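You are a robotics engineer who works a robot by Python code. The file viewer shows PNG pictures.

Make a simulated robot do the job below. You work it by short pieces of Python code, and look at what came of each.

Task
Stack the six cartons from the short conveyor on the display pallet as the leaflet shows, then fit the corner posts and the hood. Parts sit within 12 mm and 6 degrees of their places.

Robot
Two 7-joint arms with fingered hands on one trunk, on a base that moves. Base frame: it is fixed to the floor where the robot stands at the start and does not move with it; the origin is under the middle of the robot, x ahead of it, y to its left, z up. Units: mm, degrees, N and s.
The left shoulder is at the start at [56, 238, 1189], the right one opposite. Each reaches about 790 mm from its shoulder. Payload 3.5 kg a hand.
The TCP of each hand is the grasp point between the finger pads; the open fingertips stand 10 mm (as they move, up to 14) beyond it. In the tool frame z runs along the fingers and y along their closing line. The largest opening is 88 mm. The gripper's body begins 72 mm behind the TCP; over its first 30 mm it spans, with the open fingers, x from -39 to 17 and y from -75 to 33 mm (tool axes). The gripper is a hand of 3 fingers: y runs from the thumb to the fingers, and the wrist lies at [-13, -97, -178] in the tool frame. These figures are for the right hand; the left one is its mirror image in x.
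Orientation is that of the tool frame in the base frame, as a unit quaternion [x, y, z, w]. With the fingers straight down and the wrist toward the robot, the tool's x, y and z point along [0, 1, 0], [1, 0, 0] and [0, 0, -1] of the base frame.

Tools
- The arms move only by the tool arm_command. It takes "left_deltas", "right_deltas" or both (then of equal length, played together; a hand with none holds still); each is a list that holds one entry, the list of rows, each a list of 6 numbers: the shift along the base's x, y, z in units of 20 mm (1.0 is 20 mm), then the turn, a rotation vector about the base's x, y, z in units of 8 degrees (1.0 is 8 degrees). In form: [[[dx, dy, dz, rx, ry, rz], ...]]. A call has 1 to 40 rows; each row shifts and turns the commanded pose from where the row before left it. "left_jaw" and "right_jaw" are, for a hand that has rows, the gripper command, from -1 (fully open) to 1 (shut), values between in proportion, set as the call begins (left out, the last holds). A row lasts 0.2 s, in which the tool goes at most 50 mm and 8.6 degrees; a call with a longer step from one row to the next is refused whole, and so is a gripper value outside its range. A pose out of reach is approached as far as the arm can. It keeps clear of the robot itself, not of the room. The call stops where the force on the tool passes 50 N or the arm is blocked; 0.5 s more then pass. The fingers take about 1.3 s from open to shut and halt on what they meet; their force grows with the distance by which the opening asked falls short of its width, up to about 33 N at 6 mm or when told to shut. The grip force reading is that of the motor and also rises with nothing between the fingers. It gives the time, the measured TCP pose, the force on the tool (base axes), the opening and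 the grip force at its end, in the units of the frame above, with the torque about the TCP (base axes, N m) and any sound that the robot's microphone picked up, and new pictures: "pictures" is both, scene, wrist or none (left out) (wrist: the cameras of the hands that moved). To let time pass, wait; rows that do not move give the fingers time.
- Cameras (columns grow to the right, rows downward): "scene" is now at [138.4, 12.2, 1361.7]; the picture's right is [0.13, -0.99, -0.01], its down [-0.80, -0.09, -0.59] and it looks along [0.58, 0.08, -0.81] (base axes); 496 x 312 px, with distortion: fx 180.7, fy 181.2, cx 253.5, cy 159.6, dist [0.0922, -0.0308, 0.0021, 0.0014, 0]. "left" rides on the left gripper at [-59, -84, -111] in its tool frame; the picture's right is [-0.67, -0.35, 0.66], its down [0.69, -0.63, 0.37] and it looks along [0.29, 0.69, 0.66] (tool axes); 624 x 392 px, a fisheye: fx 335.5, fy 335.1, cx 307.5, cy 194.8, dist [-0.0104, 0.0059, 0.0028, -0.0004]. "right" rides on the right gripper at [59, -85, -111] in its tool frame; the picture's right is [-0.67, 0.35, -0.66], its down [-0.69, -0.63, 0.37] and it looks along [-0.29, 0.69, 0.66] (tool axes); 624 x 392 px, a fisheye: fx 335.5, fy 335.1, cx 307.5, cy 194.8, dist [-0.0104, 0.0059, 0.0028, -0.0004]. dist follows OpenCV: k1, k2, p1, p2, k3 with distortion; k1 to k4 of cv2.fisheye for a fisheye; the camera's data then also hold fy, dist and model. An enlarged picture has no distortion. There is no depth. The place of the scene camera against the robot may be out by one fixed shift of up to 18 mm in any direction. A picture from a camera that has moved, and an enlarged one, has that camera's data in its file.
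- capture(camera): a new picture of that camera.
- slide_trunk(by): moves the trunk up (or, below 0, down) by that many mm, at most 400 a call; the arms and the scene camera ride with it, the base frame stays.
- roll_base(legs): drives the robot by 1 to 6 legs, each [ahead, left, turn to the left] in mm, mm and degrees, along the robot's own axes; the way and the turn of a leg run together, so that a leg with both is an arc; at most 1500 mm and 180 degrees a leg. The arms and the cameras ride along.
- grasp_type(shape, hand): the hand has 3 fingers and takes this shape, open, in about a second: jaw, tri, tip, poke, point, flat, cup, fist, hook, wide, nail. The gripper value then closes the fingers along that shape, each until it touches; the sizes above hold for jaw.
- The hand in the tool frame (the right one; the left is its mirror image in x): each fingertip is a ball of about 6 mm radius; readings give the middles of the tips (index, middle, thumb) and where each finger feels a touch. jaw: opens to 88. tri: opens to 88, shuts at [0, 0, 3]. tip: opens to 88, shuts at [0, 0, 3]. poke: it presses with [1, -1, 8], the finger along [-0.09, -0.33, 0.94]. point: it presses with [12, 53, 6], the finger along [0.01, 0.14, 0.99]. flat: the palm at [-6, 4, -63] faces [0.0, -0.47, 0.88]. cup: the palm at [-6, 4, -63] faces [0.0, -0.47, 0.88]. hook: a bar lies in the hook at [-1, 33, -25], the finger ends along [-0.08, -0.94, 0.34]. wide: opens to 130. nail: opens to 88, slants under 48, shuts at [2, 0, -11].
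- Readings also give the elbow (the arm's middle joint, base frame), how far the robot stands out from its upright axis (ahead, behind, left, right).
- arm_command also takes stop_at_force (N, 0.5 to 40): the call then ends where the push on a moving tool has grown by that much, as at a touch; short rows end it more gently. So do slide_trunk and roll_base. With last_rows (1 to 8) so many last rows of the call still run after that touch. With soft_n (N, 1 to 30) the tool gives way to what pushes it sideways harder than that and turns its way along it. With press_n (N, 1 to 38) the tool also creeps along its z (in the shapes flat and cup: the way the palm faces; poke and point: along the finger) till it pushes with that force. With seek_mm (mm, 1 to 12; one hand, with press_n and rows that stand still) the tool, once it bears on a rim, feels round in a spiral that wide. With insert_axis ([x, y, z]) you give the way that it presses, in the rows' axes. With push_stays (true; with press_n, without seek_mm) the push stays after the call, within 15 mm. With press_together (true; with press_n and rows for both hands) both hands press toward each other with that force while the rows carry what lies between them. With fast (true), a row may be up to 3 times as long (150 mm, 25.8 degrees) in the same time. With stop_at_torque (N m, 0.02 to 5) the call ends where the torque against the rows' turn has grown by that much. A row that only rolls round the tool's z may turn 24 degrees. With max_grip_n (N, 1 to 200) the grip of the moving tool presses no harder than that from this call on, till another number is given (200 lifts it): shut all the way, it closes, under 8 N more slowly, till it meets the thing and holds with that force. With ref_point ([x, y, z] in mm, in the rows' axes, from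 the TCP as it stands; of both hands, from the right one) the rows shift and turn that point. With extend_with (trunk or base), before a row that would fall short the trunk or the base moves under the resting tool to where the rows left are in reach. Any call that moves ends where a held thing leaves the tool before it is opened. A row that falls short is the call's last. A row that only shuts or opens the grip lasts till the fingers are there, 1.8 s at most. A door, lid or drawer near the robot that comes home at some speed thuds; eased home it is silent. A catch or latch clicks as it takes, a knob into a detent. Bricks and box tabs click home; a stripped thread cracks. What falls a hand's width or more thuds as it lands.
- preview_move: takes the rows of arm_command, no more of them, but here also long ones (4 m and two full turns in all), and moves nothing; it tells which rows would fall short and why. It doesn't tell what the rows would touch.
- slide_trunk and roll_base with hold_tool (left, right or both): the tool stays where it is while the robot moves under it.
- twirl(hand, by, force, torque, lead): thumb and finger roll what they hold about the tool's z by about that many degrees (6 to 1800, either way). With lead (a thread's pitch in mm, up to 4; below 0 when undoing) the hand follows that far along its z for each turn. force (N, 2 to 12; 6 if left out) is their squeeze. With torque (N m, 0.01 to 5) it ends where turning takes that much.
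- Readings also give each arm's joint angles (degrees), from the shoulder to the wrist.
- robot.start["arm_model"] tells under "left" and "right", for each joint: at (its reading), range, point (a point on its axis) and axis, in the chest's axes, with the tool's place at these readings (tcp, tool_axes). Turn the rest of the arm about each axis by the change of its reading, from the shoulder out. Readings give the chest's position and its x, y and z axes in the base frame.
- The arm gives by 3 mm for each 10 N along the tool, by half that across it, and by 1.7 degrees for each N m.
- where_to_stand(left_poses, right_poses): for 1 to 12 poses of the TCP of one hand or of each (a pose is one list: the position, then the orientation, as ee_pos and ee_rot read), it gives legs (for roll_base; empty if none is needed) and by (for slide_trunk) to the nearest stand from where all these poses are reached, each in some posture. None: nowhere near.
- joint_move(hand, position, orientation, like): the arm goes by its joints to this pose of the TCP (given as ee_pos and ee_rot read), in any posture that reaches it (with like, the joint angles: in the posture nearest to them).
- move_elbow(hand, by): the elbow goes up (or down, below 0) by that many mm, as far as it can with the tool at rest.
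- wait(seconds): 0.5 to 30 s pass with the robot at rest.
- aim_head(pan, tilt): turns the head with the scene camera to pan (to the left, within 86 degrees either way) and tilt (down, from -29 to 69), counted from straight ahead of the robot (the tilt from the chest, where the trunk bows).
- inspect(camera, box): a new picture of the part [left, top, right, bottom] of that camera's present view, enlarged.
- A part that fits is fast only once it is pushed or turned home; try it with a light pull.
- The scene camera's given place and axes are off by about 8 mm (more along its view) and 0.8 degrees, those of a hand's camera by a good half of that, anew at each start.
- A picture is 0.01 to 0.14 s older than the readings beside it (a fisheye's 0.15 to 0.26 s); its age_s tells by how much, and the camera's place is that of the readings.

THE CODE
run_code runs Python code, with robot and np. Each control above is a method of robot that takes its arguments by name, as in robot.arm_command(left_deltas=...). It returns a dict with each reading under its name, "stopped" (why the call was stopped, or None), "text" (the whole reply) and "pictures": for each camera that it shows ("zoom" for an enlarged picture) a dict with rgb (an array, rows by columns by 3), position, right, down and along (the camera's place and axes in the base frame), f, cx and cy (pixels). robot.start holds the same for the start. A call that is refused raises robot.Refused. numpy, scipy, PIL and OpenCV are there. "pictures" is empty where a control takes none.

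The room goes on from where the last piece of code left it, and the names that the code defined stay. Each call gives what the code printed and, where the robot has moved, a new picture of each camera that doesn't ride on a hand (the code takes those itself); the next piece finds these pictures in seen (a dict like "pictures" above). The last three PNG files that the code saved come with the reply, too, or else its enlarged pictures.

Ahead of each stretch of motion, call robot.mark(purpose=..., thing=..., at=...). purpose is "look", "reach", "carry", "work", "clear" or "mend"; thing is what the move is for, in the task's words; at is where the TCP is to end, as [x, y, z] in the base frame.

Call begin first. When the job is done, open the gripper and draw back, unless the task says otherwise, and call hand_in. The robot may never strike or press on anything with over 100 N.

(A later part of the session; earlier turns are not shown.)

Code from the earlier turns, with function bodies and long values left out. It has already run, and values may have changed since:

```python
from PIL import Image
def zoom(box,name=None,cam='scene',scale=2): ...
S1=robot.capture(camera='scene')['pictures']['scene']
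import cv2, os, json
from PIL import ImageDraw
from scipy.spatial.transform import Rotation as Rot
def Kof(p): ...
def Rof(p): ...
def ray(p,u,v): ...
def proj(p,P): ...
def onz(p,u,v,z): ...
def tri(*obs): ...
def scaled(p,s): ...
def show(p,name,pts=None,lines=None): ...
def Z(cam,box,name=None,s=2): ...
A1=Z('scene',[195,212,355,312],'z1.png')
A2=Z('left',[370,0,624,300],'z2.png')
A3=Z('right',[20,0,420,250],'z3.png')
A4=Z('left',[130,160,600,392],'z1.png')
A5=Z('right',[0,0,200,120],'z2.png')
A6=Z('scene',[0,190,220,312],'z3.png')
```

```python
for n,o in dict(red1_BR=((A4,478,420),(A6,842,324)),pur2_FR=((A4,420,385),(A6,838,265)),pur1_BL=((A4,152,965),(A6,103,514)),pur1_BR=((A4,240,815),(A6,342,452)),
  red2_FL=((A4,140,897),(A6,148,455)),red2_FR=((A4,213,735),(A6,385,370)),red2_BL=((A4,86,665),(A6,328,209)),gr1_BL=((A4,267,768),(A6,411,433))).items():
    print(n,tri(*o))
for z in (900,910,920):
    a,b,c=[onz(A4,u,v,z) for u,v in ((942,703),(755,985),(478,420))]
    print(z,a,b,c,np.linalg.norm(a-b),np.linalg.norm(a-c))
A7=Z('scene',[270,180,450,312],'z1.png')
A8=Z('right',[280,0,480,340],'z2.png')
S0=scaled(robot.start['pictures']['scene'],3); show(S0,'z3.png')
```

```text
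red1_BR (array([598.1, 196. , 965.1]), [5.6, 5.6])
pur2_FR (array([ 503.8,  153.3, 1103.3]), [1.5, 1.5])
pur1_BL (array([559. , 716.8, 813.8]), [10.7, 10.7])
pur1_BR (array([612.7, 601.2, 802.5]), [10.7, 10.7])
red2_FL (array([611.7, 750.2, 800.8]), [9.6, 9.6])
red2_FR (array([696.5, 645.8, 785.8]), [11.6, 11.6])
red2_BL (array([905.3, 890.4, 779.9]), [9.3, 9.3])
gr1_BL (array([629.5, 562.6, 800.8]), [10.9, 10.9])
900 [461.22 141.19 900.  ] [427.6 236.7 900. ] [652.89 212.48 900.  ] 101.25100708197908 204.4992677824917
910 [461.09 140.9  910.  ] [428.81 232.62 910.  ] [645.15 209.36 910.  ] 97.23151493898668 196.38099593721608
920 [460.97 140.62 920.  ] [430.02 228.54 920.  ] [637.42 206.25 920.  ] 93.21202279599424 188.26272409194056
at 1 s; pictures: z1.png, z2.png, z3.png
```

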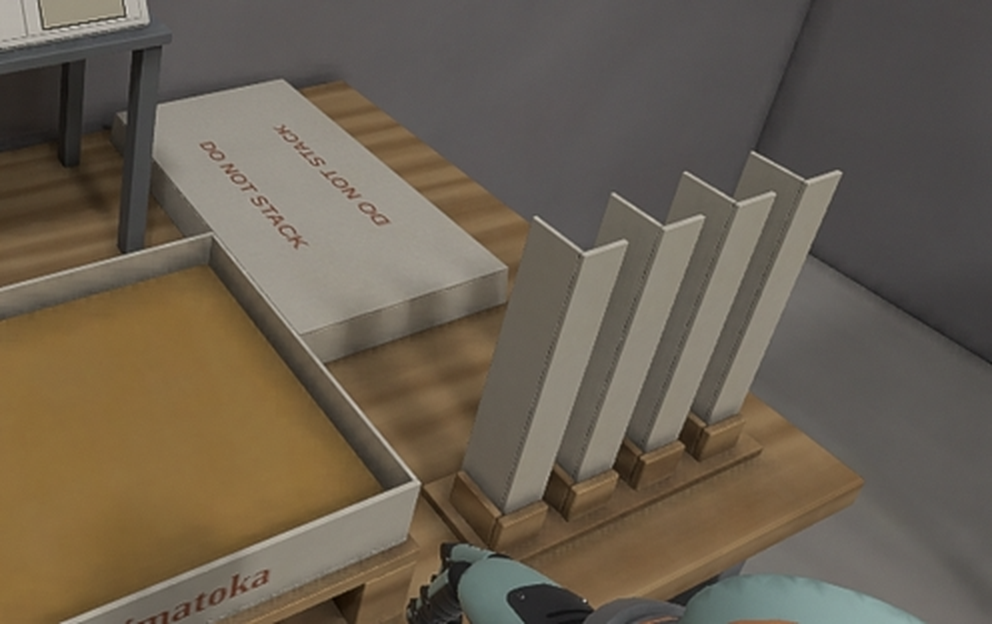

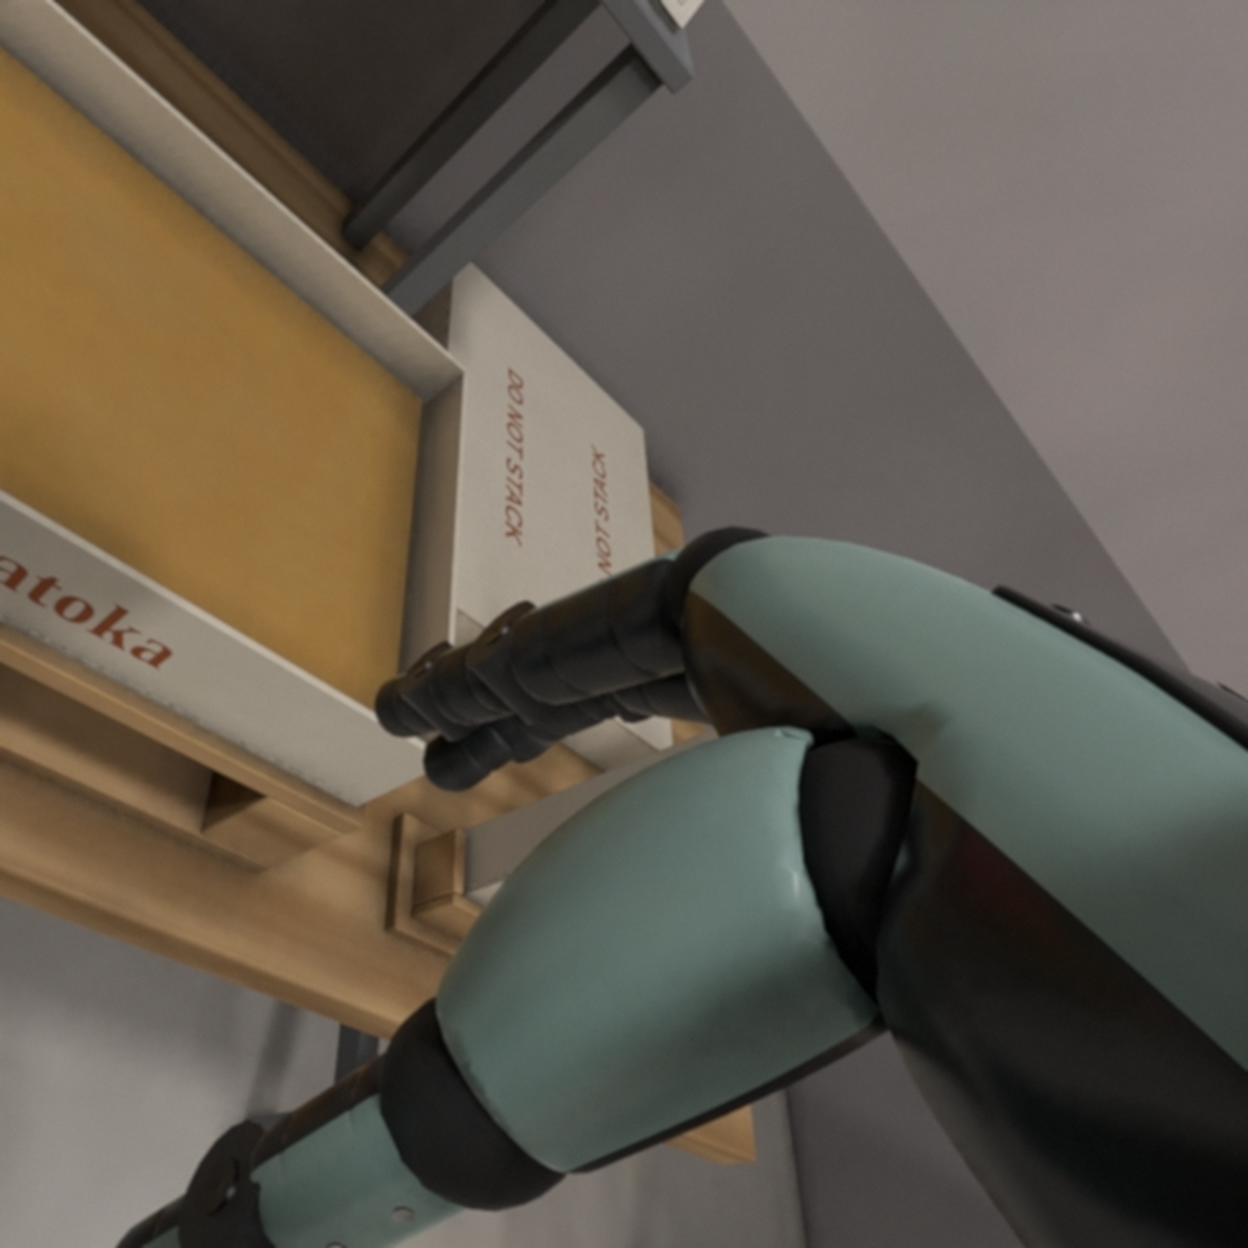

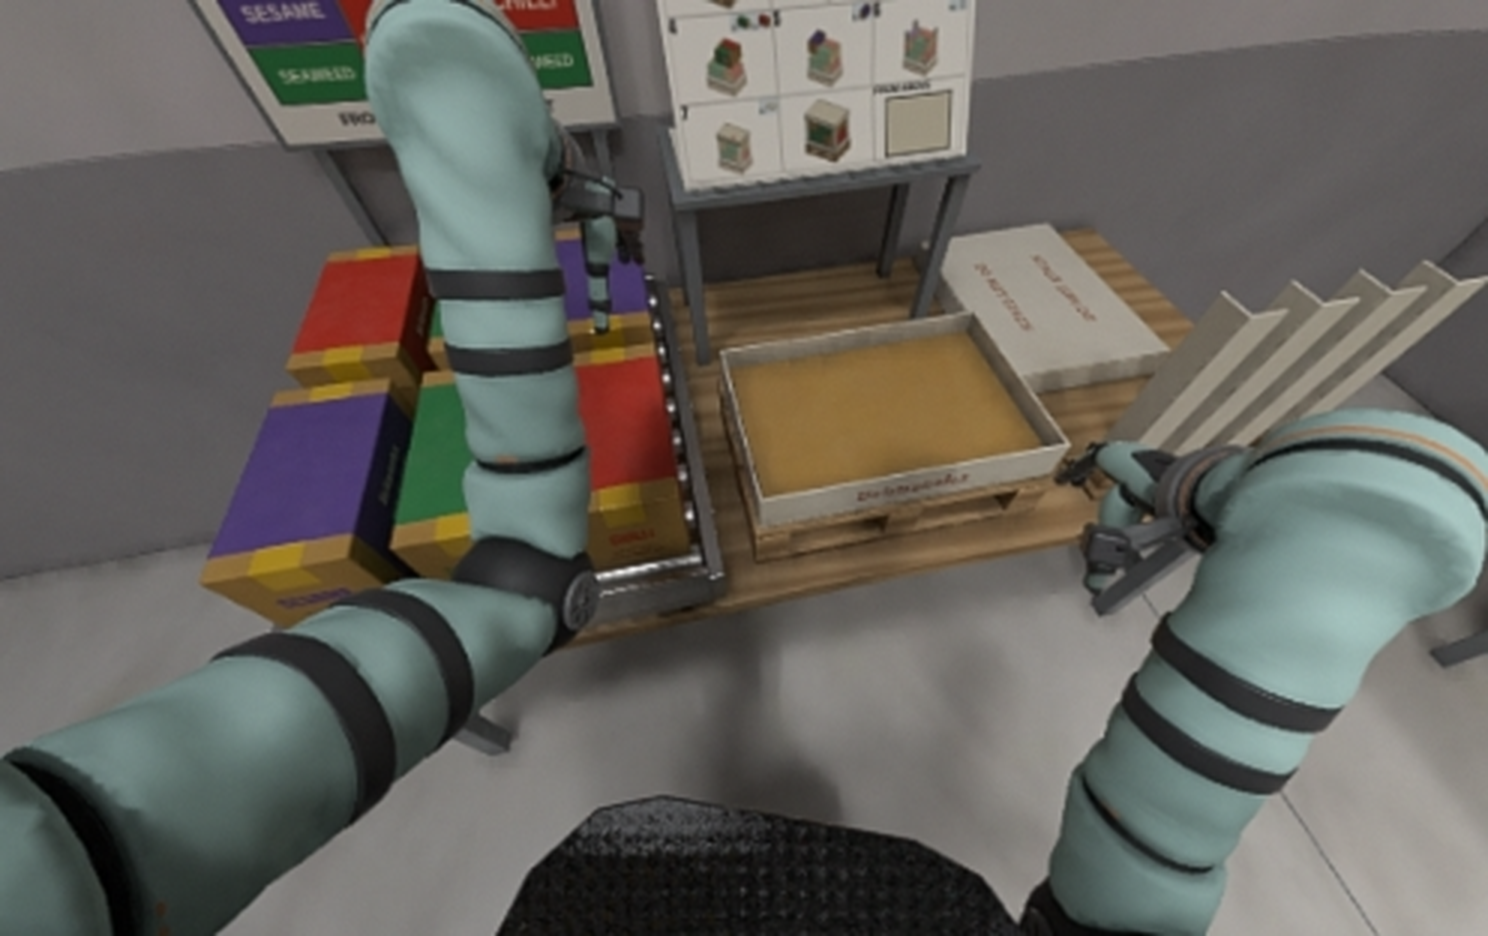

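```python
def vert(o1,o2):
    a,d=ray(*o1); b,e=ray(*o2)
    t=np.linalg.solve(np.c_[d[:2],-e[:2]],(b-a)[:2]); return a+d*t[0],b+e*t[1]
print(vert((A4,850,655),(A5,83,498)))
print(vert((A4,503,437),(A5,603,268)))
print(vert((A4,420,385),(A5,712,220)))
print('rail',tri((A4,1072,700),(A5,78,750)), vert((A4,1072,700),(A5,172,912)))
print('bolt',tri((A4,975,640),(A5,255,718)),tri((A4,831,566),(A5,438,598)))
for z in (830,840,850,860,870):
    a,b,c=[onz(A4,u,v,z) for u,v in ((942,703),(755,985),(478,420))]
    print(z,a,b,c,np.linalg.norm(a-b),np.linalg.norm(a-c))
    a,b=[onz(A4,u,v,z) for u,v in ((850,655),(688,912))]; print('   w',np.linalg.norm(a-b))
    a,b=[onz(A6,u,v,z) for u,v in ((148,455),(385,370))]; print('   w scene',np.linalg.norm(a-b))
```

```text
(array([494.17, 160.33, 765.03]), array([494.17, 160.33, 698.5 ]))
(array([685.83, 227.63, 824.63]), array([685.83, 227.63, 703.27]))
(array([748.74, 249.48, 853.96]), array([748.74, 249.48, 705.08]))
rail (array([444. , 102. , 694.8]), [2.0, 2.0]) (array([ 498.35,  213.06, 2309.57]), array([498.35, 213.06, 442.75]))
bolt (array([481.7, 110.6, 681.9]), [2.7, 2.7]) (array([547.3, 135.9, 681.3]), [3.0, 3.0])
830 [462.08 143.19 830.  ] [419.13 265.24 830.  ] [707.01 234.29 830.  ] 129.38745208292602 261.3271706994207
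   w 126.89461318655493
   w scene 134.05182061742136
840 [461.96 142.9  840.  ] [420.34 261.16 840.  ] [699.28 231.17 840.  ] 125.36795993993361 253.20889885414508
   w 122.95256245071913
   w scene 131.7946759698809
850 [461.83 142.62 850.  ] [421.55 257.08 850.  ] [691.55 228.06 850.  ] 121.34846779694118 245.09062700886952
   w 119.01051171488332
   w scene 129.53753132234067
860 [461.71 142.33 860.  ] [422.76 253.01 860.  ] [683.82 224.94 860.  ] 117.32897565394879 236.972355163594
   w 115.0684609790475
   w scene 127.28038667480025
870 [461.59 142.05 870.  ] [423.97 248.93 870.  ] [676.08 221.83 870.  ] 113.30948351095635 228.85408331831843
   w 111.12641024321165
   w scene 125.0232420272598
at 1 s; pictures: none, as the robot has not moved
```

```python
AM=robot.start['arm_model']
def rotm(ax,a):
    x,y,z=ax; c=np.cos(a); s=np.sin(a); C=1-c
    return np.array([[c+x*x*C,x*y*C-z*s,x*z*C+y*s],[y*x*C+z*s,c+y*y*C,y*z*C-x*s],[z*x*C-y*s,z*y*C+x*s,c+z*z*C]])
MOD={}
for h in ('left','right'):
    m=AM[h]; ax=np.array(m['axis'],float); ax/=np.linalg.norm(ax,axis=1)[:,None]
    MOD[h]=dict(at=np.array(m['at']),rng=np.array(m['range']),pt=np.array(m['point'],float),ax=ax,tcp=np.array(m['tcp'],float),R=Rot.from_matrix(np.array(m['tool_axes']).T).as_matrix())
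def fk(h,q,full=False):
    m=MOD[h]; R=np.eye(3); t=np.zeros(3); pts=[];axs=[]
    for i in range(7):
        pts.append(R@m['pt'][i]+t); axs.append(R@m['ax'][i])
        Ri=rotm(m['ax'][i],np.radians(q[i]-m['at'][i])); t=t+R@(m['pt'][i]-Ri@m['pt'][i]); R=R@Ri
    p=R@m['tcp']+t; Rt=R@m['R']
    return (p,Rt,np.array(pts),np.array(axs)) if full else (p,Rt)
for h in MOD:
    p,R,pts,axs=fk(h,np.zeros(7),True); print(h,'zero',p,'\n',pts,'\n',axs)
B1=Z('right',[0,200,260,392],'z1.png',1.5)
B2=Z('left',[480,200,624,392],'z2.png',1.5)
print('table leg feet', onz(S0,497,750,0), onz(S0,1100,612,0), onz(S0,1440,665,0))
print('table edge',onz(S0,570,642,630),onz(S0,1080,535,630),onz(A7,862,480,630),onz(A7,340,82,630),onz(A2,870,1230,630),onz(A2,1245,640,630))
```

```text
left zero [   9.21  227.67 -786.46] 
 [[  36.9   173.1     1.  ]
 [  36.91  240.49    0.98]
 [  37.11  240.43  -89.42]
 [  66.49  240.45 -300.06]
 [  37.81  240.43 -391.7 ]
 [  38.33  240.43 -586.06]
 [  38.45  240.37 -641.04]] 
 [[ 0.   -0.96 -0.3 ]
 [ 1.   -0.    0.  ]
 [-0.    0.    1.  ]
 [-0.   -1.    0.  ]
 [-0.    0.    1.  ]
 [-0.   -0.87  0.5 ]
 [-0.    0.    1.  ]]
right zero [   9.13 -227.69 -786.44] 
 [[  36.9  -172.9     1.  ]
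 [  36.86 -240.32    1.04]
 [  37.08 -240.32  -89.33]
 [  66.49 -240.38 -300.08]
 [  37.81 -240.37 -391.64]
 [  38.33 -240.36 -586.04]
 [  38.47 -240.38 -641.09]] 
 [[-0.   -0.96  0.3 ]
 [-1.    0.   -0.  ]
 [ 0.   -0.   -1.  ]
 [-0.   -1.    0.  ]
 [ 0.   -0.   -1.  ]
 [ 0.   -0.87 -0.5 ]
 [ 0.   -0.   -1.  ]]
table leg feet [311.22 648.53   0.  ] [ 807.64 -751.95   -0.  ] [  779.02 -1472.9      0.  ]
table edge [365.29 312.61 630.  ] [ 619.2  -398.87  630.  ] [ 756.57 -798.47  630.  ] [1441.82 -555.06  630.  ] [446.3   60.45 630.  ] [ 538.41 -187.58  630.  ]
at 1 s; pictures: z1.png, z2.png
```

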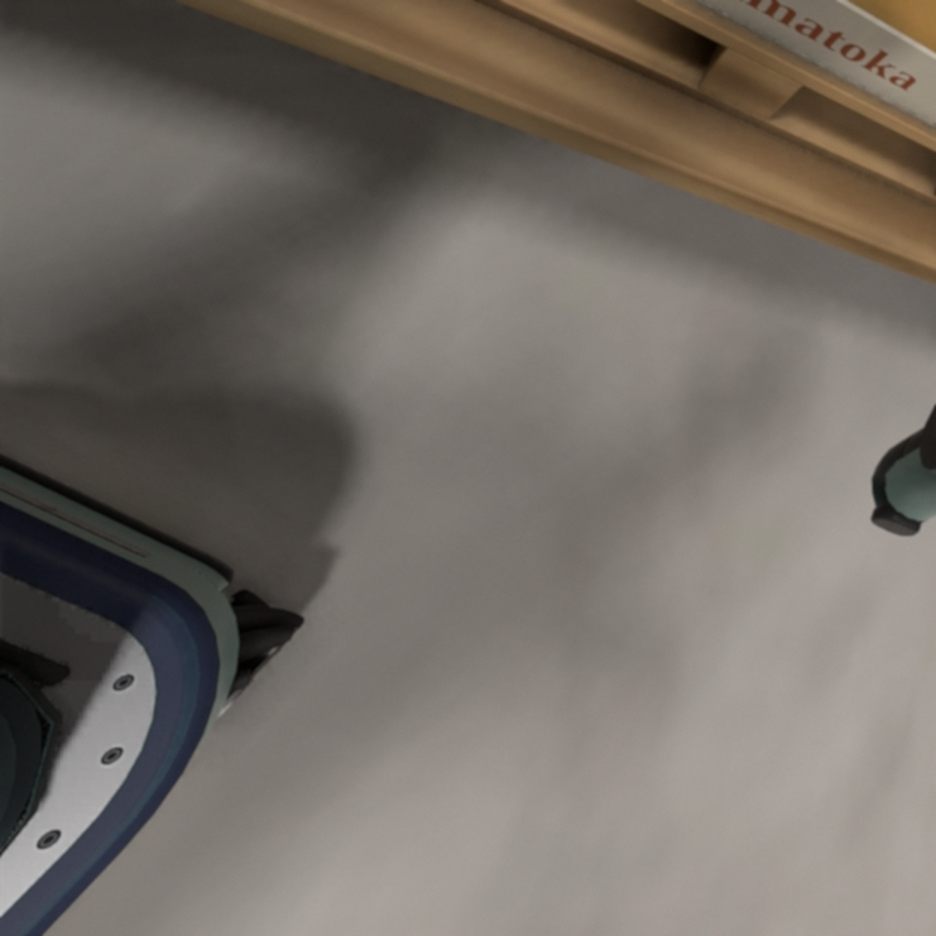

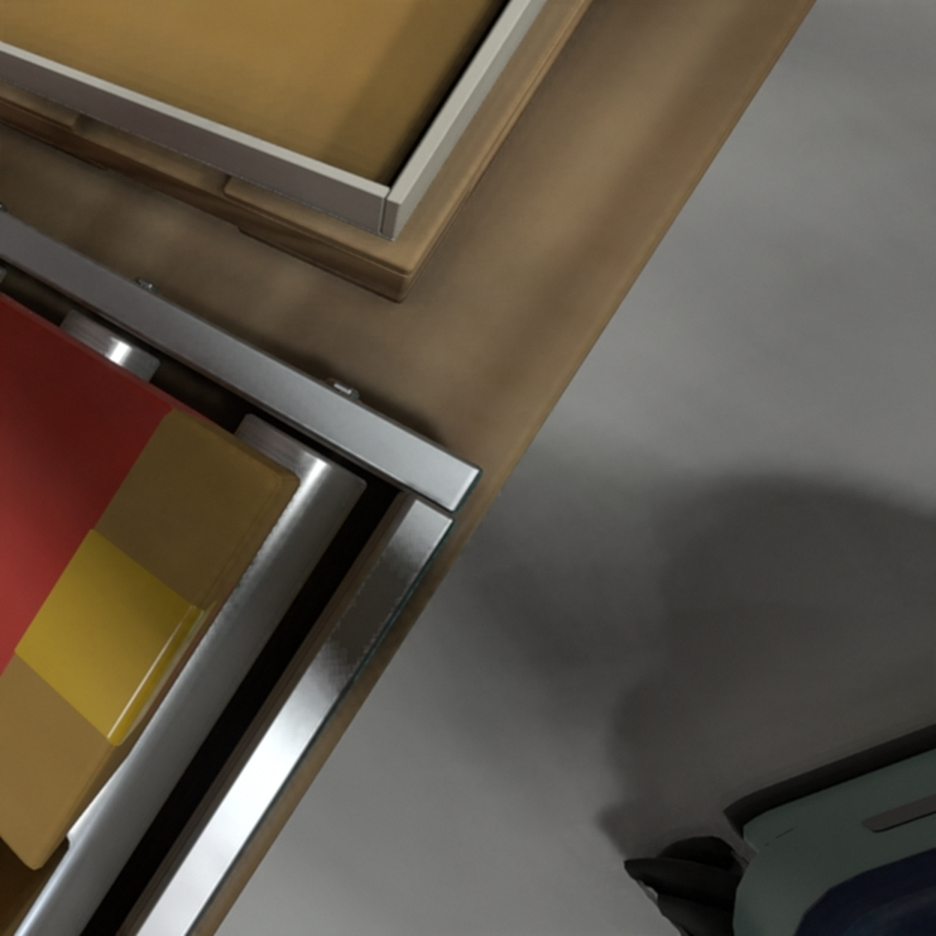

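```python
print(onz(B1,303,620,70),onz(B1,0,460,100),onz(B1,230,578,100),onz(B1,55,715,300),onz(B1,55,715,400), onz(B2,625,863,70), onz(B2,730,812,100))
TH=np.radians(20.0)
def RT(): return rotm([0,0,1],TH)
def toT(P): return np.array(P,float)@RT()
def fromT(P): return np.array(P,float)@RT().T
for n,P in dict(legL=onz(S0,497,750,0),legR=onz(S0,1100,612,0),other=onz(S0,1440,665,0),edge1=onz(A2,870,1230,630),edge2=onz(A2,1245,640,630),cornerR=onz(A7,862,480,630),backR=onz(A7,340,82,630)).items(): print(n,toT(P))
print('hood',[toT(onz(A7,u,v,670)) for u,v in ((300,334),(507,268),(282,80),(117,113))])
print('hood BL',tri((A2,104,292),(A3,1060,546),(A7,117,113)), 'BR',tri((A2,255,35),(A3,1178,660),(A7,282,80)))
print('hood BL bottom',vert((A3,1060,546),(A2,115,333)))
print('post foot',[toT(onz(A7,u,v,675)) for u,v in ((505,512),(583,480),(648,450),(708,423))])
for z in (930,950,970): print('post top',z,[toT(onz(A7,u,v,z)) for u,v in ((536,217),(582,254),(627,240),(666,227),(736,204),(806,181))])
print('stand',[toT(x) for x in (onz(A1,67,264,630),onz(A1,523,135,630),tri((A1,67,264),(A4,510,367))[0])])
print('stand top',toT(tri((A4,325,235),(A6,897,108))[0]),toT(tri((A7,171,38),(A3,1213,410))[0]),toT(tri((A7,150,22),(A3,1205,378))[0]))
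print('leaflet top', [toT(vv) for vv in (tri((S1,203.5,198),(A4,307,200))[0],)])
print('cartons',)
for n,pts in dict(pur1=((103,514),(342,452)),red2=((148,455),(385,370),(328,209)),gr1=((411,433),),red1=((842,324),),pur2=((838,265),(833,119))).items():
    print(n,[toT(onz(A6,u,v,828)) for u,v in pts])
for n,pts in dict(pur1=((152,965),(240,815)),red2=((140,897),(213,735),(86,665),(143,568)),gr1=((267,768),(697,1072)),red1=((942,703),(755,985),(478,420)),pur2=((420,385),)).items():
    print(n,[toT(onz(A4,u,v,828)) for u,v in pts])
```

```text
[ 223.75 -186.29   70.  ] [235.03  62.84 100.  ] [ 230.9  -117.82  100.  ] [ 174.99 -116.87  300.  ] [ 195.76 -122.49  400.  ] [219.7  189.07  70.  ] [230.6  116.95 100.  ]
legL [514.26 502.97   0.  ]
legR [ 501.76 -982.83   -0.  ]
other [  228.28 -1650.51     0.  ]
edge1 [440.06 -95.84 630.  ]
edge2 [ 441.79 -360.42  630.  ]
cornerR [  437.85 -1009.08   630.  ]
backR [ 1165.02 -1014.72   630.  ]
hood [array([ 726.8 , -597.08,  670.  ]), array([ 724.45, -880.25,  670.  ]), array([1150.11, -885.02,  670.  ]), array([1157.08, -600.94,  670.  ])]
hood BL (array([1294.8, -185.3,  665.2]), [11.8, 18.3, 15.9]) BR (array([1356.9, -434.6,  681.4]), [8.4, 6.9, 6.5])
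hood BL bottom (array([1365.77, -204.  ,  647.42]), array([1365.77, -204.  ,  563.68]))
post foot [array([ 507.17, -637.54,  675.  ]), array([ 505.45, -725.46,  675.  ]), array([ 506.23, -806.73,  675.  ]), array([ 506.5 , -886.05,  675.  ])]
post top 930 [array([ 564.21, -665.88,  930.  ]), array([ 520.87, -662.94,  930.  ]), array([ 520.03, -709.94,  930.  ]), array([ 519.98, -753.27,  930.  ]), array([ 519.6 , -835.03,  930.  ]), array([ 519.19, -922.89,  930.  ])]
post top 950 [array([ 547.79, -641.26,  950.  ]), array([ 506.21, -638.43,  950.  ]), array([ 505.4 , -683.53,  950.  ]), array([ 505.35, -725.11,  950.  ]), array([ 504.99, -803.56,  950.  ]), array([ 504.59, -887.85,  950.  ])]
post top 970 [array([ 531.38, -616.63,  970.  ]), array([ 491.55, -613.93,  970.  ]), array([ 490.77, -657.13,  970.  ]), array([ 490.73, -696.95,  970.  ]), array([ 490.38, -772.08,  970.  ]), array([ 490.  , -852.82,  970.  ])]
stand [array([931.27, -70.03, 630.  ]), array([ 935.98, -499.29,  630.  ]), array([774.92, -68.47, 791.9 ])]
stand top [915.14 -79.38 924.9 ] [ 905.45 -529.94  942.8 ] [ 939.15 -520.39  946.6 ]
leaflet top [array([916.97, -94.52, 950.6 ])]
cartons
pur1 [array([770.82, 479.31, 828.  ]), array([769.87, 346.73, 828.  ])]
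red2 [array([815.62, 479.43, 828.  ]), array([844.2 , 347.99, 828.  ]), array([1096.4,  487.5,  828. ])]
gr1 [array([770.64, 305.22, 828.  ])]
red1 [array([765.46,  -2.69, 828.  ])]
pur2 [array([838.  ,  -1.13, 828.  ]), array([1084.48,   -1.3 ,  828.  ])]
pur1 [array([745.41, 446.89, 828.  ]), array([747.01, 316.3 , 828.  ])]
red2 [array([791.75, 443.54, 828.  ]), array([814.9 , 312.36, 828.  ]), array([1051.67,  447.7 ,  828.  ]), array([1051.02,  318.17,  828.  ])]
gr1 [array([747.98, 276.22, 828.  ]), array([485.13, 148.25, 828.  ])]
red1 [array([483.23, -23.44, 828.  ]), array([484.62, 106.74, 828.  ]), array([746.17, -21.6 , 828.  ])]
pur2 [array([816.14, -20.85, 828.  ])]
at 1 s; pictures: none, as the robot has not moved
```

```python
NT=np.array([0,-0.471,0.882]); NT/=np.linalg.norm(NT); ST=np.array([0,NT[2],-NT[1]])
def unit(v): v=np.array(v,float); return v/np.linalg.norm(v)
def flatR(n,s):
    n=unit(n); s=np.array(s,float); s=unit(s-n*(s@n))
    return np.c_[np.cross(s,n),s,n]@np.c_[np.cross(ST,NT),ST,NT].T
PADT=np.array([0,86.,-14.])
def chest_of(base,dz=0,pitch=5.84):
    # base=(u,v,heading) in table frame -> chest pose in table frame
    Rb=rotm([0,0,1],np.radians(base[2])); return np.array([base[0],base[1],0])+Rb@np.array([5,0,1185.3+dz]),Rb@rotm([0,1,0],np.radians(pitch))
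def ik(h,p,R,q0,iters=60,null=0.0):
    m=MOD[h]; q=np.array(q0,float); lo=m['rng'][:,0]+3; hi=m['rng'][:,1]-3
    for it in range(iters):
        pp,RR,pts,axs=fk(h,q,True)
        e=np.r_[p-pp,200*Rot.from_matrix(R@RR.T).as_rotvec()]
        if np.linalg.norm(e)<0.3: break
        J=np.r_[np.cross(axs,pp-pts).T,200*axs.T]
        free=np.ones(7,bool)
        for k in range(3):
            Jf=J*free; dq=np.degrees(Jf.T@np.linalg.solve(Jf@Jf.T+100*np.eye(6),e))
            bad=((q+dq<lo)&(q<=lo+1e-6))|((q+dq>hi)&(q>=hi-1e-6))
            if not bad.any(): break
            free&=~bad
        mx=np.abs(dq).max()
        if mx>15: dq*=15/mx
        q=np.clip(q+dq,lo,hi)
    return q,np.linalg.norm(e)
def ikT(h,p,R,base,q0,dz=0):
    c,Rc=chest_of(base,dz); return ik(h,Rc.T@(p-c),Rc.T@R,q0)
def elbowT(h,q,base,dz=0):
    c,Rc=chest_of(base,dz); pts=fk(h,q,True)[2]; return c+Rc@pts[3], c+Rc@pts[5]
def gripposes(c,ang,half,tiltL=0,tiltR=0,lean=5):
    # c: middle between the pads; ang: direction (deg, table frame) from the left hand to the right hand; tilt: fingers pitched forward about the squeeze axis
    a=np.array([np.cos(np.radians(ang)),np.sin(np.radians(ang)),0]); f=np.cross([0,0,1],a); out={}
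    for h,sg,t in (('left',1,tiltL),('right',-1,tiltR)):
        n=sg*a; s=np.cos(np.radians(t))*np.array([0,0,-1.])+np.sin(np.radians(t))*f
        l=np.radians(lean); n2=n*np.cos(l)-s*np.sin(l); s2=s*np.cos(l)+n*np.sin(l)
        R=flatR(n2,s2); out[h]=(np.array(c,float)-n*half-R@PADT,R)
    return out
Q0={h:MOD[h]['at'].copy() for h in MOD}
def best(h,p,R,base,dz=0,n=6):
    rs=np.random.RandomState(0); res=[]
    for k in range(n):
        q0=Q0[h]+(rs.randn(7)*35 if k else 0)
        q0=np.clip(q0,MOD[h]['rng'][:,0]+5,MOD[h]['rng'][:,1]-5)
        q,e=ikT(h,p,R,base,q0,dz); res.append((round(e,0) if e>1 else 0,k,q))
    res.sort(key=lambda x:x[:2]); return res[0][2],res[0][0]
for base in ((200,135,35),(200,100,45),(180,200,30),(200,250,20),(200,0,45)):
  for tl,tr in ((0,0),(20,20),(30,30)):
    g=gripposes([615,382,775],0,131,tl,tr); s=''
    for h in g:
        q,e=best(h,*g[h],base,n=3); s+=f' | {h} e={e} q={q.round(0)}'
    print(base,tl,s)
```

```text
(200, 135, 35) 0  | left e=0 q=[  12.    3.  -33.  118.   41. -111. -140.] | right e=24.0 q=[  76.    8.    5.    8.   67. -118.   81.]
(200, 135, 35) 20  | left e=33.0 q=[-14. -20. -32. 117.  -5. -80. 169.] | right e=0 q=[  63.    0.   42.   35.   52. -131.   72.]
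(200, 135, 35) 30  | left e=33.0 q=[-17. -20. -36. 114. -19. -73. 169.] | right e=0 q=[  58.   -1.   46.   44.   58. -134.   67.]
(200, 100, 45) 0  | left e=0 q=[  17.   -3.  -30.  109.   42. -109. -152.] | right e=10.0 q=[  76.   15.   11.    5.   65. -116.   81.]
(200, 100, 45) 20  | left e=25.0 q=[ -5. -20. -32. 110.   0. -84. 169.] | right e=0 q=[  59.    0.   54.   49.   51. -142.   78.]
(200, 100, 45) 30  | left e=23.0 q=[ -8. -20. -37. 107. -14. -76. 169.] | right e=0 q=[  54.   -1.   54.   55.   61. -142.   72.]
(180, 200, 30) 0  | left e=0 q=[  16.    5.  -43.  117.   37. -113. -123.] | right e=21.0 q=[  76.    9.    4.    8.   69. -121.   78.]
(180, 200, 30) 20  | left e=56.0 q=[-20. -20. -36. 116. -10. -72. 169.] | right e=0 q=[  64.    2.   45.   33.   51. -135.   68.]
(180, 200, 30) 30  | left e=60.0 q=[-21. -20. -40. 113. -23. -68. 169.] | right e=0 q=[  60.    1.   49.   40.   57. -137.   63.]
(200, 250, 20) 0  | left e=0 q=[  17.   13.  -53.  125.   38. -120.  -99.] | right e=20.0 q=[  72.   -1.   20.   20.   55. -133.   82.]
(200, 250, 20) 20  | left e=68.0 q=[-33. -20. -40. 123. -17. -65. 169.] | right e=0 q=[  65.   -3.   39.   32.   53. -136.   68.]
(200, 250, 20) 30  | left e=74.0 q=[-34. -20. -43. 120. -28. -62. 169.] | right e=0 q=[  61.   -4.   45.   38.   57. -139.   62.]
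(200, 0, 45) 0  | left e=0 q=[  22.   -6.  -11.  101.   47. -110. -169.] | right e=68.0 q=[  72.   10.   11.   20.   61. -116.   91.]
(200, 0, 45) 20  | left e=0 q=[ 10. -20. -15. 105.   9. -92. 169.] | right e=24.0 q=[  67.   10.   22.   21.   62. -107.   71.]
(200, 0, 45) 30  | left e=0 q=[  5. -20. -22. 104.  -6. -81. 167.] | right e=11.0 q=[  65.   10.   28.   20.   62. -103.   59.]
at 1 s; pictures: none, as the robot has not moved
```

```python
import itertools,time
def margin(h,q):
    m=MOD[h]; return min((q-m['rng'][:,0]).min(),(m['rng'][:,1]-q).min())
seedL=np.array([16,5,-40,115,38,-112,-125.]); seedR=np.array([60,0,45,45,55,-135,70.])
t0=time.time()
for col,vc in (('sesame',382),):
  out=[]
  for u0,dv,hd,dz in itertools.product((170,),(100,150,200,250,300),(30,40,50,60),(0,-100)):
    base=(u0,vc-dv,hd); bl=None;br=None
    for t in (-30,-15,0,15,30):
        g=gripposes([615,vc,775],0,131,t,t)
        q,e=ikT('left',*g['left'],base,seedL,dz); sc=margin('left',q) if e<1 else -e
        if bl is None or sc>bl[0]: bl=(round(sc),t,q.round(0))
        if t>=0:
            q,e=ikT('right',*g['right'],base,seedR,dz); sc=min(margin('right',q)+15,q[3]-10) if e<1 else -e
            if br is None or sc>br[0]: br=(round(sc),t,q.round(0))
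    out.append((min(bl[0],br[0]),base,dz,bl,br))
  out.sort(key=lambda x:-x[0])
  for o in out[:14]: print(o)
print(time.time()-t0)
def poseB(p,R): return list(map(float,fromT(p)))+list(map(float,Rot.from_matrix(RT()@R).as_quat()))
g=gripposes([615,382,775],0,131,-10,25)
r=robot.where_to_stand(left_poses=[poseB(*g['left'])],right_poses=[poseB(*g['right'])]); print(r['text'])
```

```text
(30, (170, 232, 30), 0, (30, -30, array([  13.,    7.,  -28.,  113.,   62.,  -96., -134.])), (33, 30, array([  58.,    3.,   50.,   43.,   61., -144.,   65.])))
(30, (170, 82, 40), -100, (30, -30, array([  34.,    7.,   -9.,  104.,   93., -125., -130.])), (33, 30, array([  70.,    3.,   54.,   43.,   62., -146.,   82.])))
(29, (170, 132, 40), 0, (30, -15, array([  24.,    7.,  -30.,  105.,   60., -102., -140.])), (29, 30, array([  58.,    6.,   49.,   39.,   58., -132.,   64.])))
(28, (170, 182, 40), 0, (28, -30, array([  22.,    5.,  -27.,  102.,   70.,  -98., -142.])), (30, 15, array([  60.,    4.,   50.,   45.,   56., -149.,   81.])))
(27, (170, 82, 50), 0, (27, 0, array([  34.,    4.,  -40.,   97.,   50.,  -99., -145.])), (37, 30, array([  55.,    9.,   54.,   47.,   61., -135.,   69.])))
(24, (170, 132, 50), 0, (24, -15, array([  31.,    1.,  -35.,   95.,   61.,  -99., -145.])), (25, 15, array([  57.,    7.,   57.,   51.,   58., -154.,   86.])))
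(22, (170, 282, 30), 0, (25, -30, array([  12.,    2.,  -34.,  112.,   54.,  -95., -130.])), (22, 0, array([  66.,    4.,   43.,   32.,   48., -151.,   86.])))
(22, (170, 132, 30), -100, (25, -30, array([  24.,    8.,   -8.,  119.,   90., -127., -120.])), (22, 30, array([  74.,    2.,   48.,   32.,   60., -139.,   75.])))
(20, (170, 182, 30), -100, (22, -30, array([  21.,    1.,  -13.,  122.,   83., -130., -116.])), (20, 15, array([  76.,    0.,   53.,   35.,   58., -159.,   93.])))
(20, (170, 182, 50), 0, (21, -30, array([  28.,   -2.,  -32.,   92.,   70.,  -97., -146.])), (20, 15, array([  64.,    1.,   84.,   63.,   33., -159.,   70.])))
(20, (170, 82, 60), 0, (20, 0, array([  40.,   -3.,  -46.,   87.,   51.,  -94., -150.])), (24, 0, array([  61.,   18.,   52.,   34.,   51., -147.,   95.])))
(19, (170, 282, 40), 0, (20, -30, array([  17.,   -3.,  -39.,  104.,   56.,  -95., -135.])), (19, 30, array([  69.,    1.,  101.,   68.,   24., -160.,   44.])))
(19, (170, 232, 40), 0, (24, -30, array([  19.,    1.,  -33.,  104.,   63.,  -97., -138.])), (19, 30, array([  64.,   -1.,   86.,   62.,   41., -160.,   59.])))
(19, (170, 82, 50), -100, (22, -30, array([  41.,   -1.,  -13.,   92.,   89., -123., -136.])), (19, 15, array([  79.,    3.,   83.,   51.,   31., -160.,   87.])))
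2.371277332305908
legs: [[150.0, 150.0, 0.0], [0.0, 0.0, 60.0]]
by: -200.0
at 1 s; pictures: scene
```

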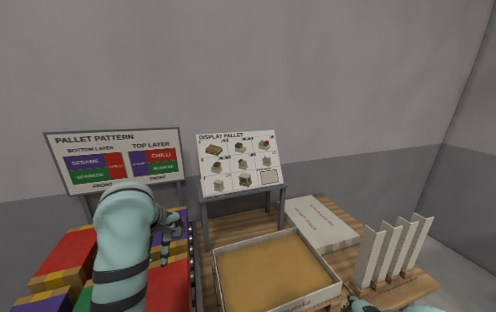

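```python
C1=Z('scene',[360,208,443,260],'z1.png')
C2=Z('left',[530,205,610,285],'z2.png',1.5)
C3=Z('left',[365,120,445,200],'z3.png',1.5)
C4=Z('scene',[320,262,403,312]); C5=Z('scene',[200,220,283,272]); C6=Z('scene',[270,205,353,257])
C7=Z('right',[20,0,120,100]); C8=Z('right',[140,0,240,80]); C9=Z('right',[290,40,390,140])
C10=Z('left',[195,0,295,100]); C11=Z('scene',[190,165,273,217]); C12=Z('scene',[140,205,223,257])
L0=robot.capture(camera='left')['pictures']['left']; R0=robot.capture(camera='right')['pictures']['right']
st0=r
```

```text
at 1 s; pictures: z1.png, z2.png, z3.png
```

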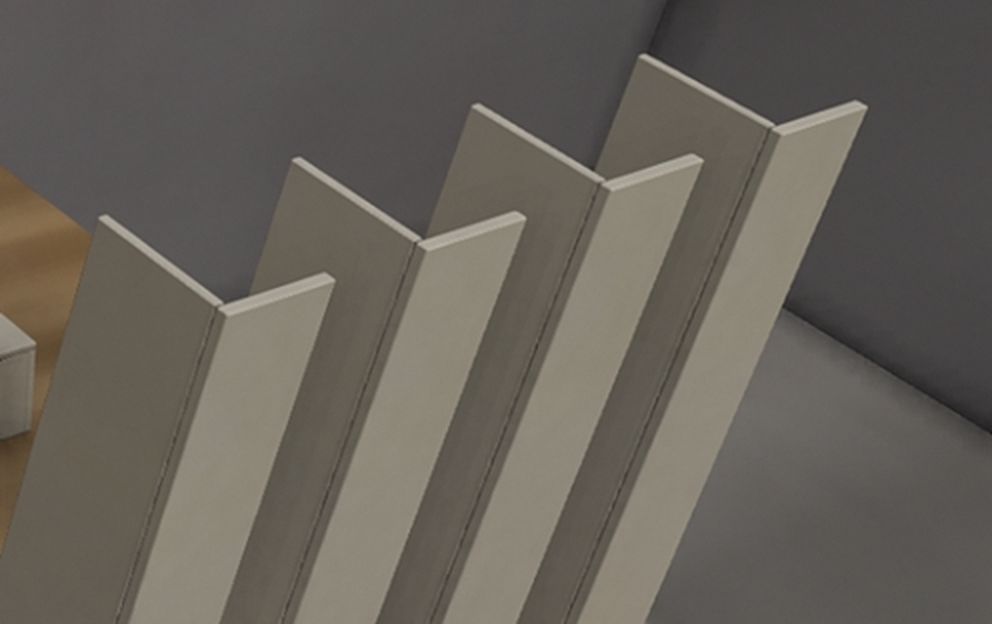

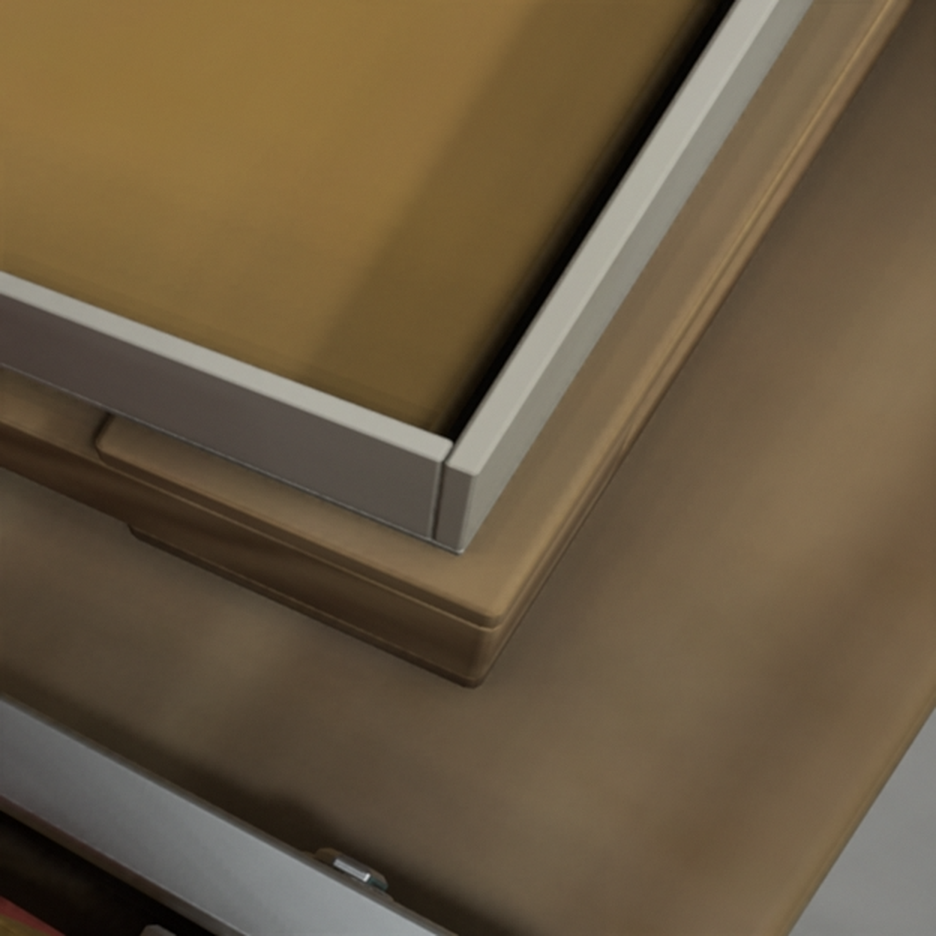

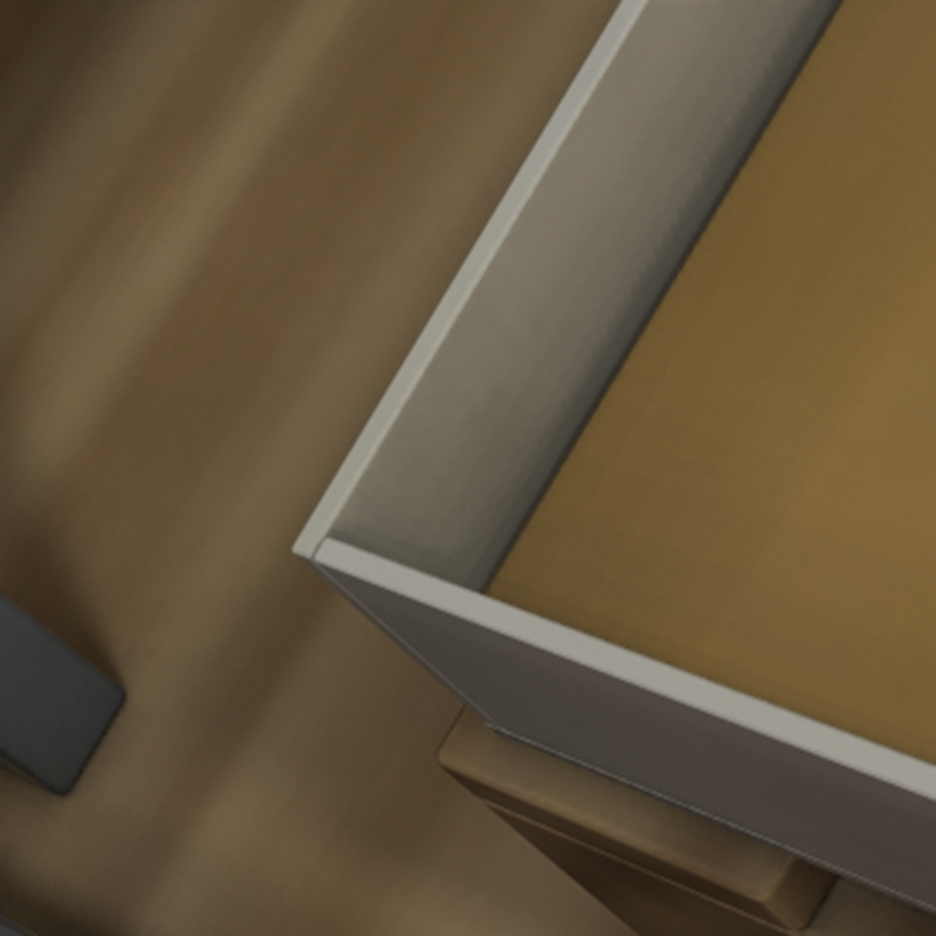

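```python
out=[]
for tl,tr in itertools.product((-20,-10,0,10),(10,20,30)):
    bp=None
    for dv,hd in itertools.product((200,240,280,320),(35,40,45,50)):
        base=(170,382-dv,hd); g=gripposes([615,382,775],0,131,tl,tr)
        ql,e=ikT('left',*g['left'],base,seedL); sl=margin('left',ql) if e<1 else -e
        qr,e=ikT('right',*g['right'],base,seedR); sr=min(margin('right',qr)+10,qr[3]-10) if e<1 else -e
        if bp is None or min(sl,sr)>bp[0]: bp=(round(min(sl,sr)),base,ql.round(0),qr.round(0))
    bq=None
    for v0,hd in itertools.product((-300,-250,-200),(-10,0,10)):
        base=(170,v0,hd); g=gripposes([702,-252,825],-90,131,tl,tr)
        ql,e=ikT('left',*g['left'],base,[50,10,0,70,50,-130,-30]); sl=min(margin('left',ql)+10,ql[3]-10) if e<1 else -e
        qr,e=ikT('right',*g['right'],base,[50,10,0,70,50,-130,-30]); sr=min(margin('right',qr)+10,qr[3]-10) if e<1 else -e
        if bq is None or min(sl,sr)>bq[0]: bq=(round(min(sl,sr)),base,ql.round(0),qr.round(0))
    print(tl,tr,bp,'\n        ',bq)
```

```text
-20 10 (27, (170, 142, 45), array([  27.,    4.,  -31.,   99.,   65., -100., -143.]), array([  62.,    9.,   47.,   37.,   52., -143.,   83.])) 
         (13, (170, -250, -10), array([  46.,   17.,    8.,   67.,  121., -161., -169.]), array([  46.,  -19.,   21.,   81.,   58., -136.,  136.]))
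-20 20 (27, (170, 142, 45), array([  27.,    4.,  -31.,   99.,   65., -100., -143.]), array([  57.,    6.,   53.,   48.,   59., -147.,   79.])) 
         (13, (170, -250, -10), array([  46.,   17.,    8.,   67.,  121., -161., -169.]), array([  37.,  -20.,   15.,   91.,   54., -125.,  125.]))
-20 30 (30, (170, 142, 40), array([  24.,    7.,  -28.,  104.,   65., -101., -141.]), array([  57.,    5.,   50.,   43.,   60., -136.,   66.])) 
         (13, (170, -250, -10), array([  46.,   17.,    8.,   67.,  121., -161., -169.]), array([  28.,  -20.,   10.,   98.,   50., -113.,  113.]))
-10 10 (26, (170, 142, 45), array([  27.,    3.,  -37.,  102.,   54., -102., -140.]), array([  62.,    9.,   47.,   37.,   52., -143.,   83.])) 
         (-7, (170, -250, -10), array([  39.,   14.,   10.,   83.,  116., -161., -169.]), array([  46.,  -19.,   21.,   81.,   58., -136.,  136.]))
-10 20 (26, (170, 142, 45), array([  27.,    3.,  -37.,  102.,   54., -102., -140.]), array([  57.,    6.,   53.,   48.,   59., -147.,   79.])) 
         (-7, (170, -250, -10), array([  39.,   14.,   10.,   83.,  116., -161., -169.]), array([  37.,  -20.,   15.,   91.,   54., -125.,  125.]))
-10 30 (29, (170, 142, 40), array([  24.,    6.,  -34.,  107.,   54., -104., -137.]), array([  57.,    5.,   50.,   43.,   60., -136.,   66.])) 
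         (-7, (170, -250, -10), array([  39.,   14.,   10.,   83.,  116., -161., -169.]), array([  28.,  -20.,   10.,   98.,   50., -113.,  113.]))
0 10 (25, (170, 142, 45), array([  28.,    2.,  -44.,  104.,   45., -104., -136.]), array([  62.,    9.,   47.,   37.,   52., -143.,   83.])) 
         (15, (170, -200, 0), array([  49.,  -18.,   29.,   80.,   63., -148.,  153.]), array([  46.,  -18.,   43.,   94.,   65., -157.,  138.]))
0 20 (26, (170, 102, 50), array([  33.,    3.,  -42.,   98.,   49., -100., -142.]), array([  57.,    9.,   52.,   46.,   58., -143.,   79.])) 
         (13, (170, -200, 0), array([  49.,  -18.,   29.,   80.,   63., -148.,  153.]), array([  37.,  -20.,   37.,  102.,   60., -142.,  124.]))
0 30 (28, (170, 102, 45), array([  29.,    5.,  -39.,  103.,   48., -103., -140.]), array([  57.,    8.,   50.,   42.,   59., -132.,   66.])) 
         (13, (170, -250, 0), array([  52.,  -19.,   41.,   82.,   64., -159.,  150.]), array([  24.,  -20.,   19.,  108.,   52., -119.,  114.]))
10 10 (23, (170, 102, 50), array([  33.,    2.,  -49.,   99.,   39., -102., -139.]), array([  62.,   13.,   47.,   33.,   51., -137.,   82.])) 
         (13, (170, -200, 10), array([  45.,  -20.,   12.,   78.,   56., -128.,  139.]), array([ 108.,   65., -144.,  103.,   -1.,   15., -119.]))
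10 20 (25, (170, 142, 40), array([  25.,    3.,  -48.,  107.,   34., -109., -131.]), array([  62.,    7.,   46.,   35.,   53., -133.,   71.])) 
         (13, (170, -200, 0), array([  40.,  -20.,   21.,   91.,   58., -138.,  142.]), array([  37.,  -20.,   37.,  102.,   60., -142.,  124.]))
10 30 (28, (170, 62, 50), array([  35.,    5.,  -45.,   97.,   42.,  -99., -143.]), array([  57.,   11.,   51.,   40.,   58., -128.,   65.])) 
         (13, (170, -300, -10), array([ 108.,   64., -144.,  104.,    0.,   14., -119.]), array([  26.,  -20.,    0.,   96.,   46., -106.,  118.]))
at 1 s; pictures: none, as the robot has not moved
```

```python
def allik(h,p,R,base,dz=0,n=40,seed=0):
    rs=np.random.RandomState(seed); m=MOD[h]; res=[]
    for k in range(n):
        q0=np.array([40,15,0,80,0,0,0.])+rs.uniform(-1,1,7)*np.array([30,20,50,30,150,150,160])
        q,e=ikT(h,p,R,base,q0,dz)
        if e<1: res.append((round(margin(h,q)),q.round(0)))
    res.sort(key=lambda x:-x[0]); return res
for tl in (0,20):
    print('tilt',tl)
    g=gripposes([615,382,775],0,131,tl,20)
    a=allik('left',*g['left'],(170,102,45))
    for sg in (1,-1):
        for x in [x for x in a if x[1][5]*sg>0][:4]: print(' pick',x)
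    g=gripposes([702,-252,825],-90,131,tl,20)
    a=allik('left',*g['left'],(170,-250,0))
    for sg in (1,-1):
        for x in [x for x in a if x[1][5]*sg>0][:4]: print(' place',x)
```

```text
tilt 0
 pick (10, array([ 22.,  -5., -31., 102., 154., 106., -38.]))
 pick (7, array([  73.,   30.,  -89.,  104., -157.,   66.,   41.]))
 pick (6, array([ 25.,  -0., -34., 102., 158., 105., -32.]))
 pick (5, array([  69.,   29.,  -85.,  104., -159.,   69.,   36.]))
 pick (41, array([  50.,   23.,  -63.,  103.,   58.,  -86., -119.]))
 pick (41, array([  45.,   20.,  -57.,  103.,   56.,  -90., -124.]))
 pick (40, array([  76.,   30.,  -92.,  104.,   59.,  -64., -101.]))
 pick (32, array([  97.,   24., -115.,  103.,   52.,  -44.,  -82.]))
 place (61, array([  64.,   48.,  -64.,   83., -103.,   73.,  -71.]))
 place (42, array([  54.,   41.,  -45.,   82., -122.,   89.,  -77.]))
 place (20, array([ 102.,   44., -127.,   83.,  -29.,   37.,  -92.]))
 place (15, array([ 105.,   42., -132.,   83.,  -19.,   36.,  -99.]))
 place (28, array([ 72.,  50., -77.,  83., 124., -63., 144.]))
 place (27, array([ 71.,  50., -76.,  83., 123., -64., 145.]))
 place (22, array([ 64.,  47., -63.,  83., 117., -73., 150.]))
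 place (21, array([ 62.,  46., -60.,  83., 116., -76., 151.]))
tilt 20
 pick (20, array([ 23.,  -3., -47., 101., 134., 104., -31.]))
 pick (20, array([ 23.,  -3., -47., 101., 135., 105., -30.]))
 pick (18, array([ 21.,  -5., -45., 101., 133., 104., -33.]))
 pick (12, array([ 15., -11., -40., 101., 129., 100., -39.]))
 pick (41, array([ 75.,  18., -95., 102.,  56., -91., -88.]))
 pick (40, array([  59.,   17.,  -79.,  102.,   50., -101., -101.]))
 pick (27, array([  32.,    4.,  -54.,  101.,   30., -107., -131.]))
 pick (21, array([  24.,   -2.,  -48.,  101.,   22., -105., -143.]))
 place (41, array([  74.,   59.,  -89.,  103., -114.,   35.,  -39.]))
 place (41, array([  57.,   55.,  -65.,  103., -123.,   53.,  -51.]))
 place (27, array([  42.,   45.,  -42.,  102., -137.,   73.,  -66.]))
 place (16, array([ 104.,   49., -131.,  103., -136.,    3.,   22.]))
 place (22, array([  30.,   24.,  -17.,  102.,   79., -100.,  150.]))
 place (22, array([ 31.,  26., -20., 102.,  80., -97., 150.]))
 place (17, array([ 49.,  51., -53., 103.,  84., -63., 155.]))
 place (16, array([ 55.,  54., -63., 103.,  85., -55., 156.]))
at 1 s; pictures: none, as the robot has not moved
```

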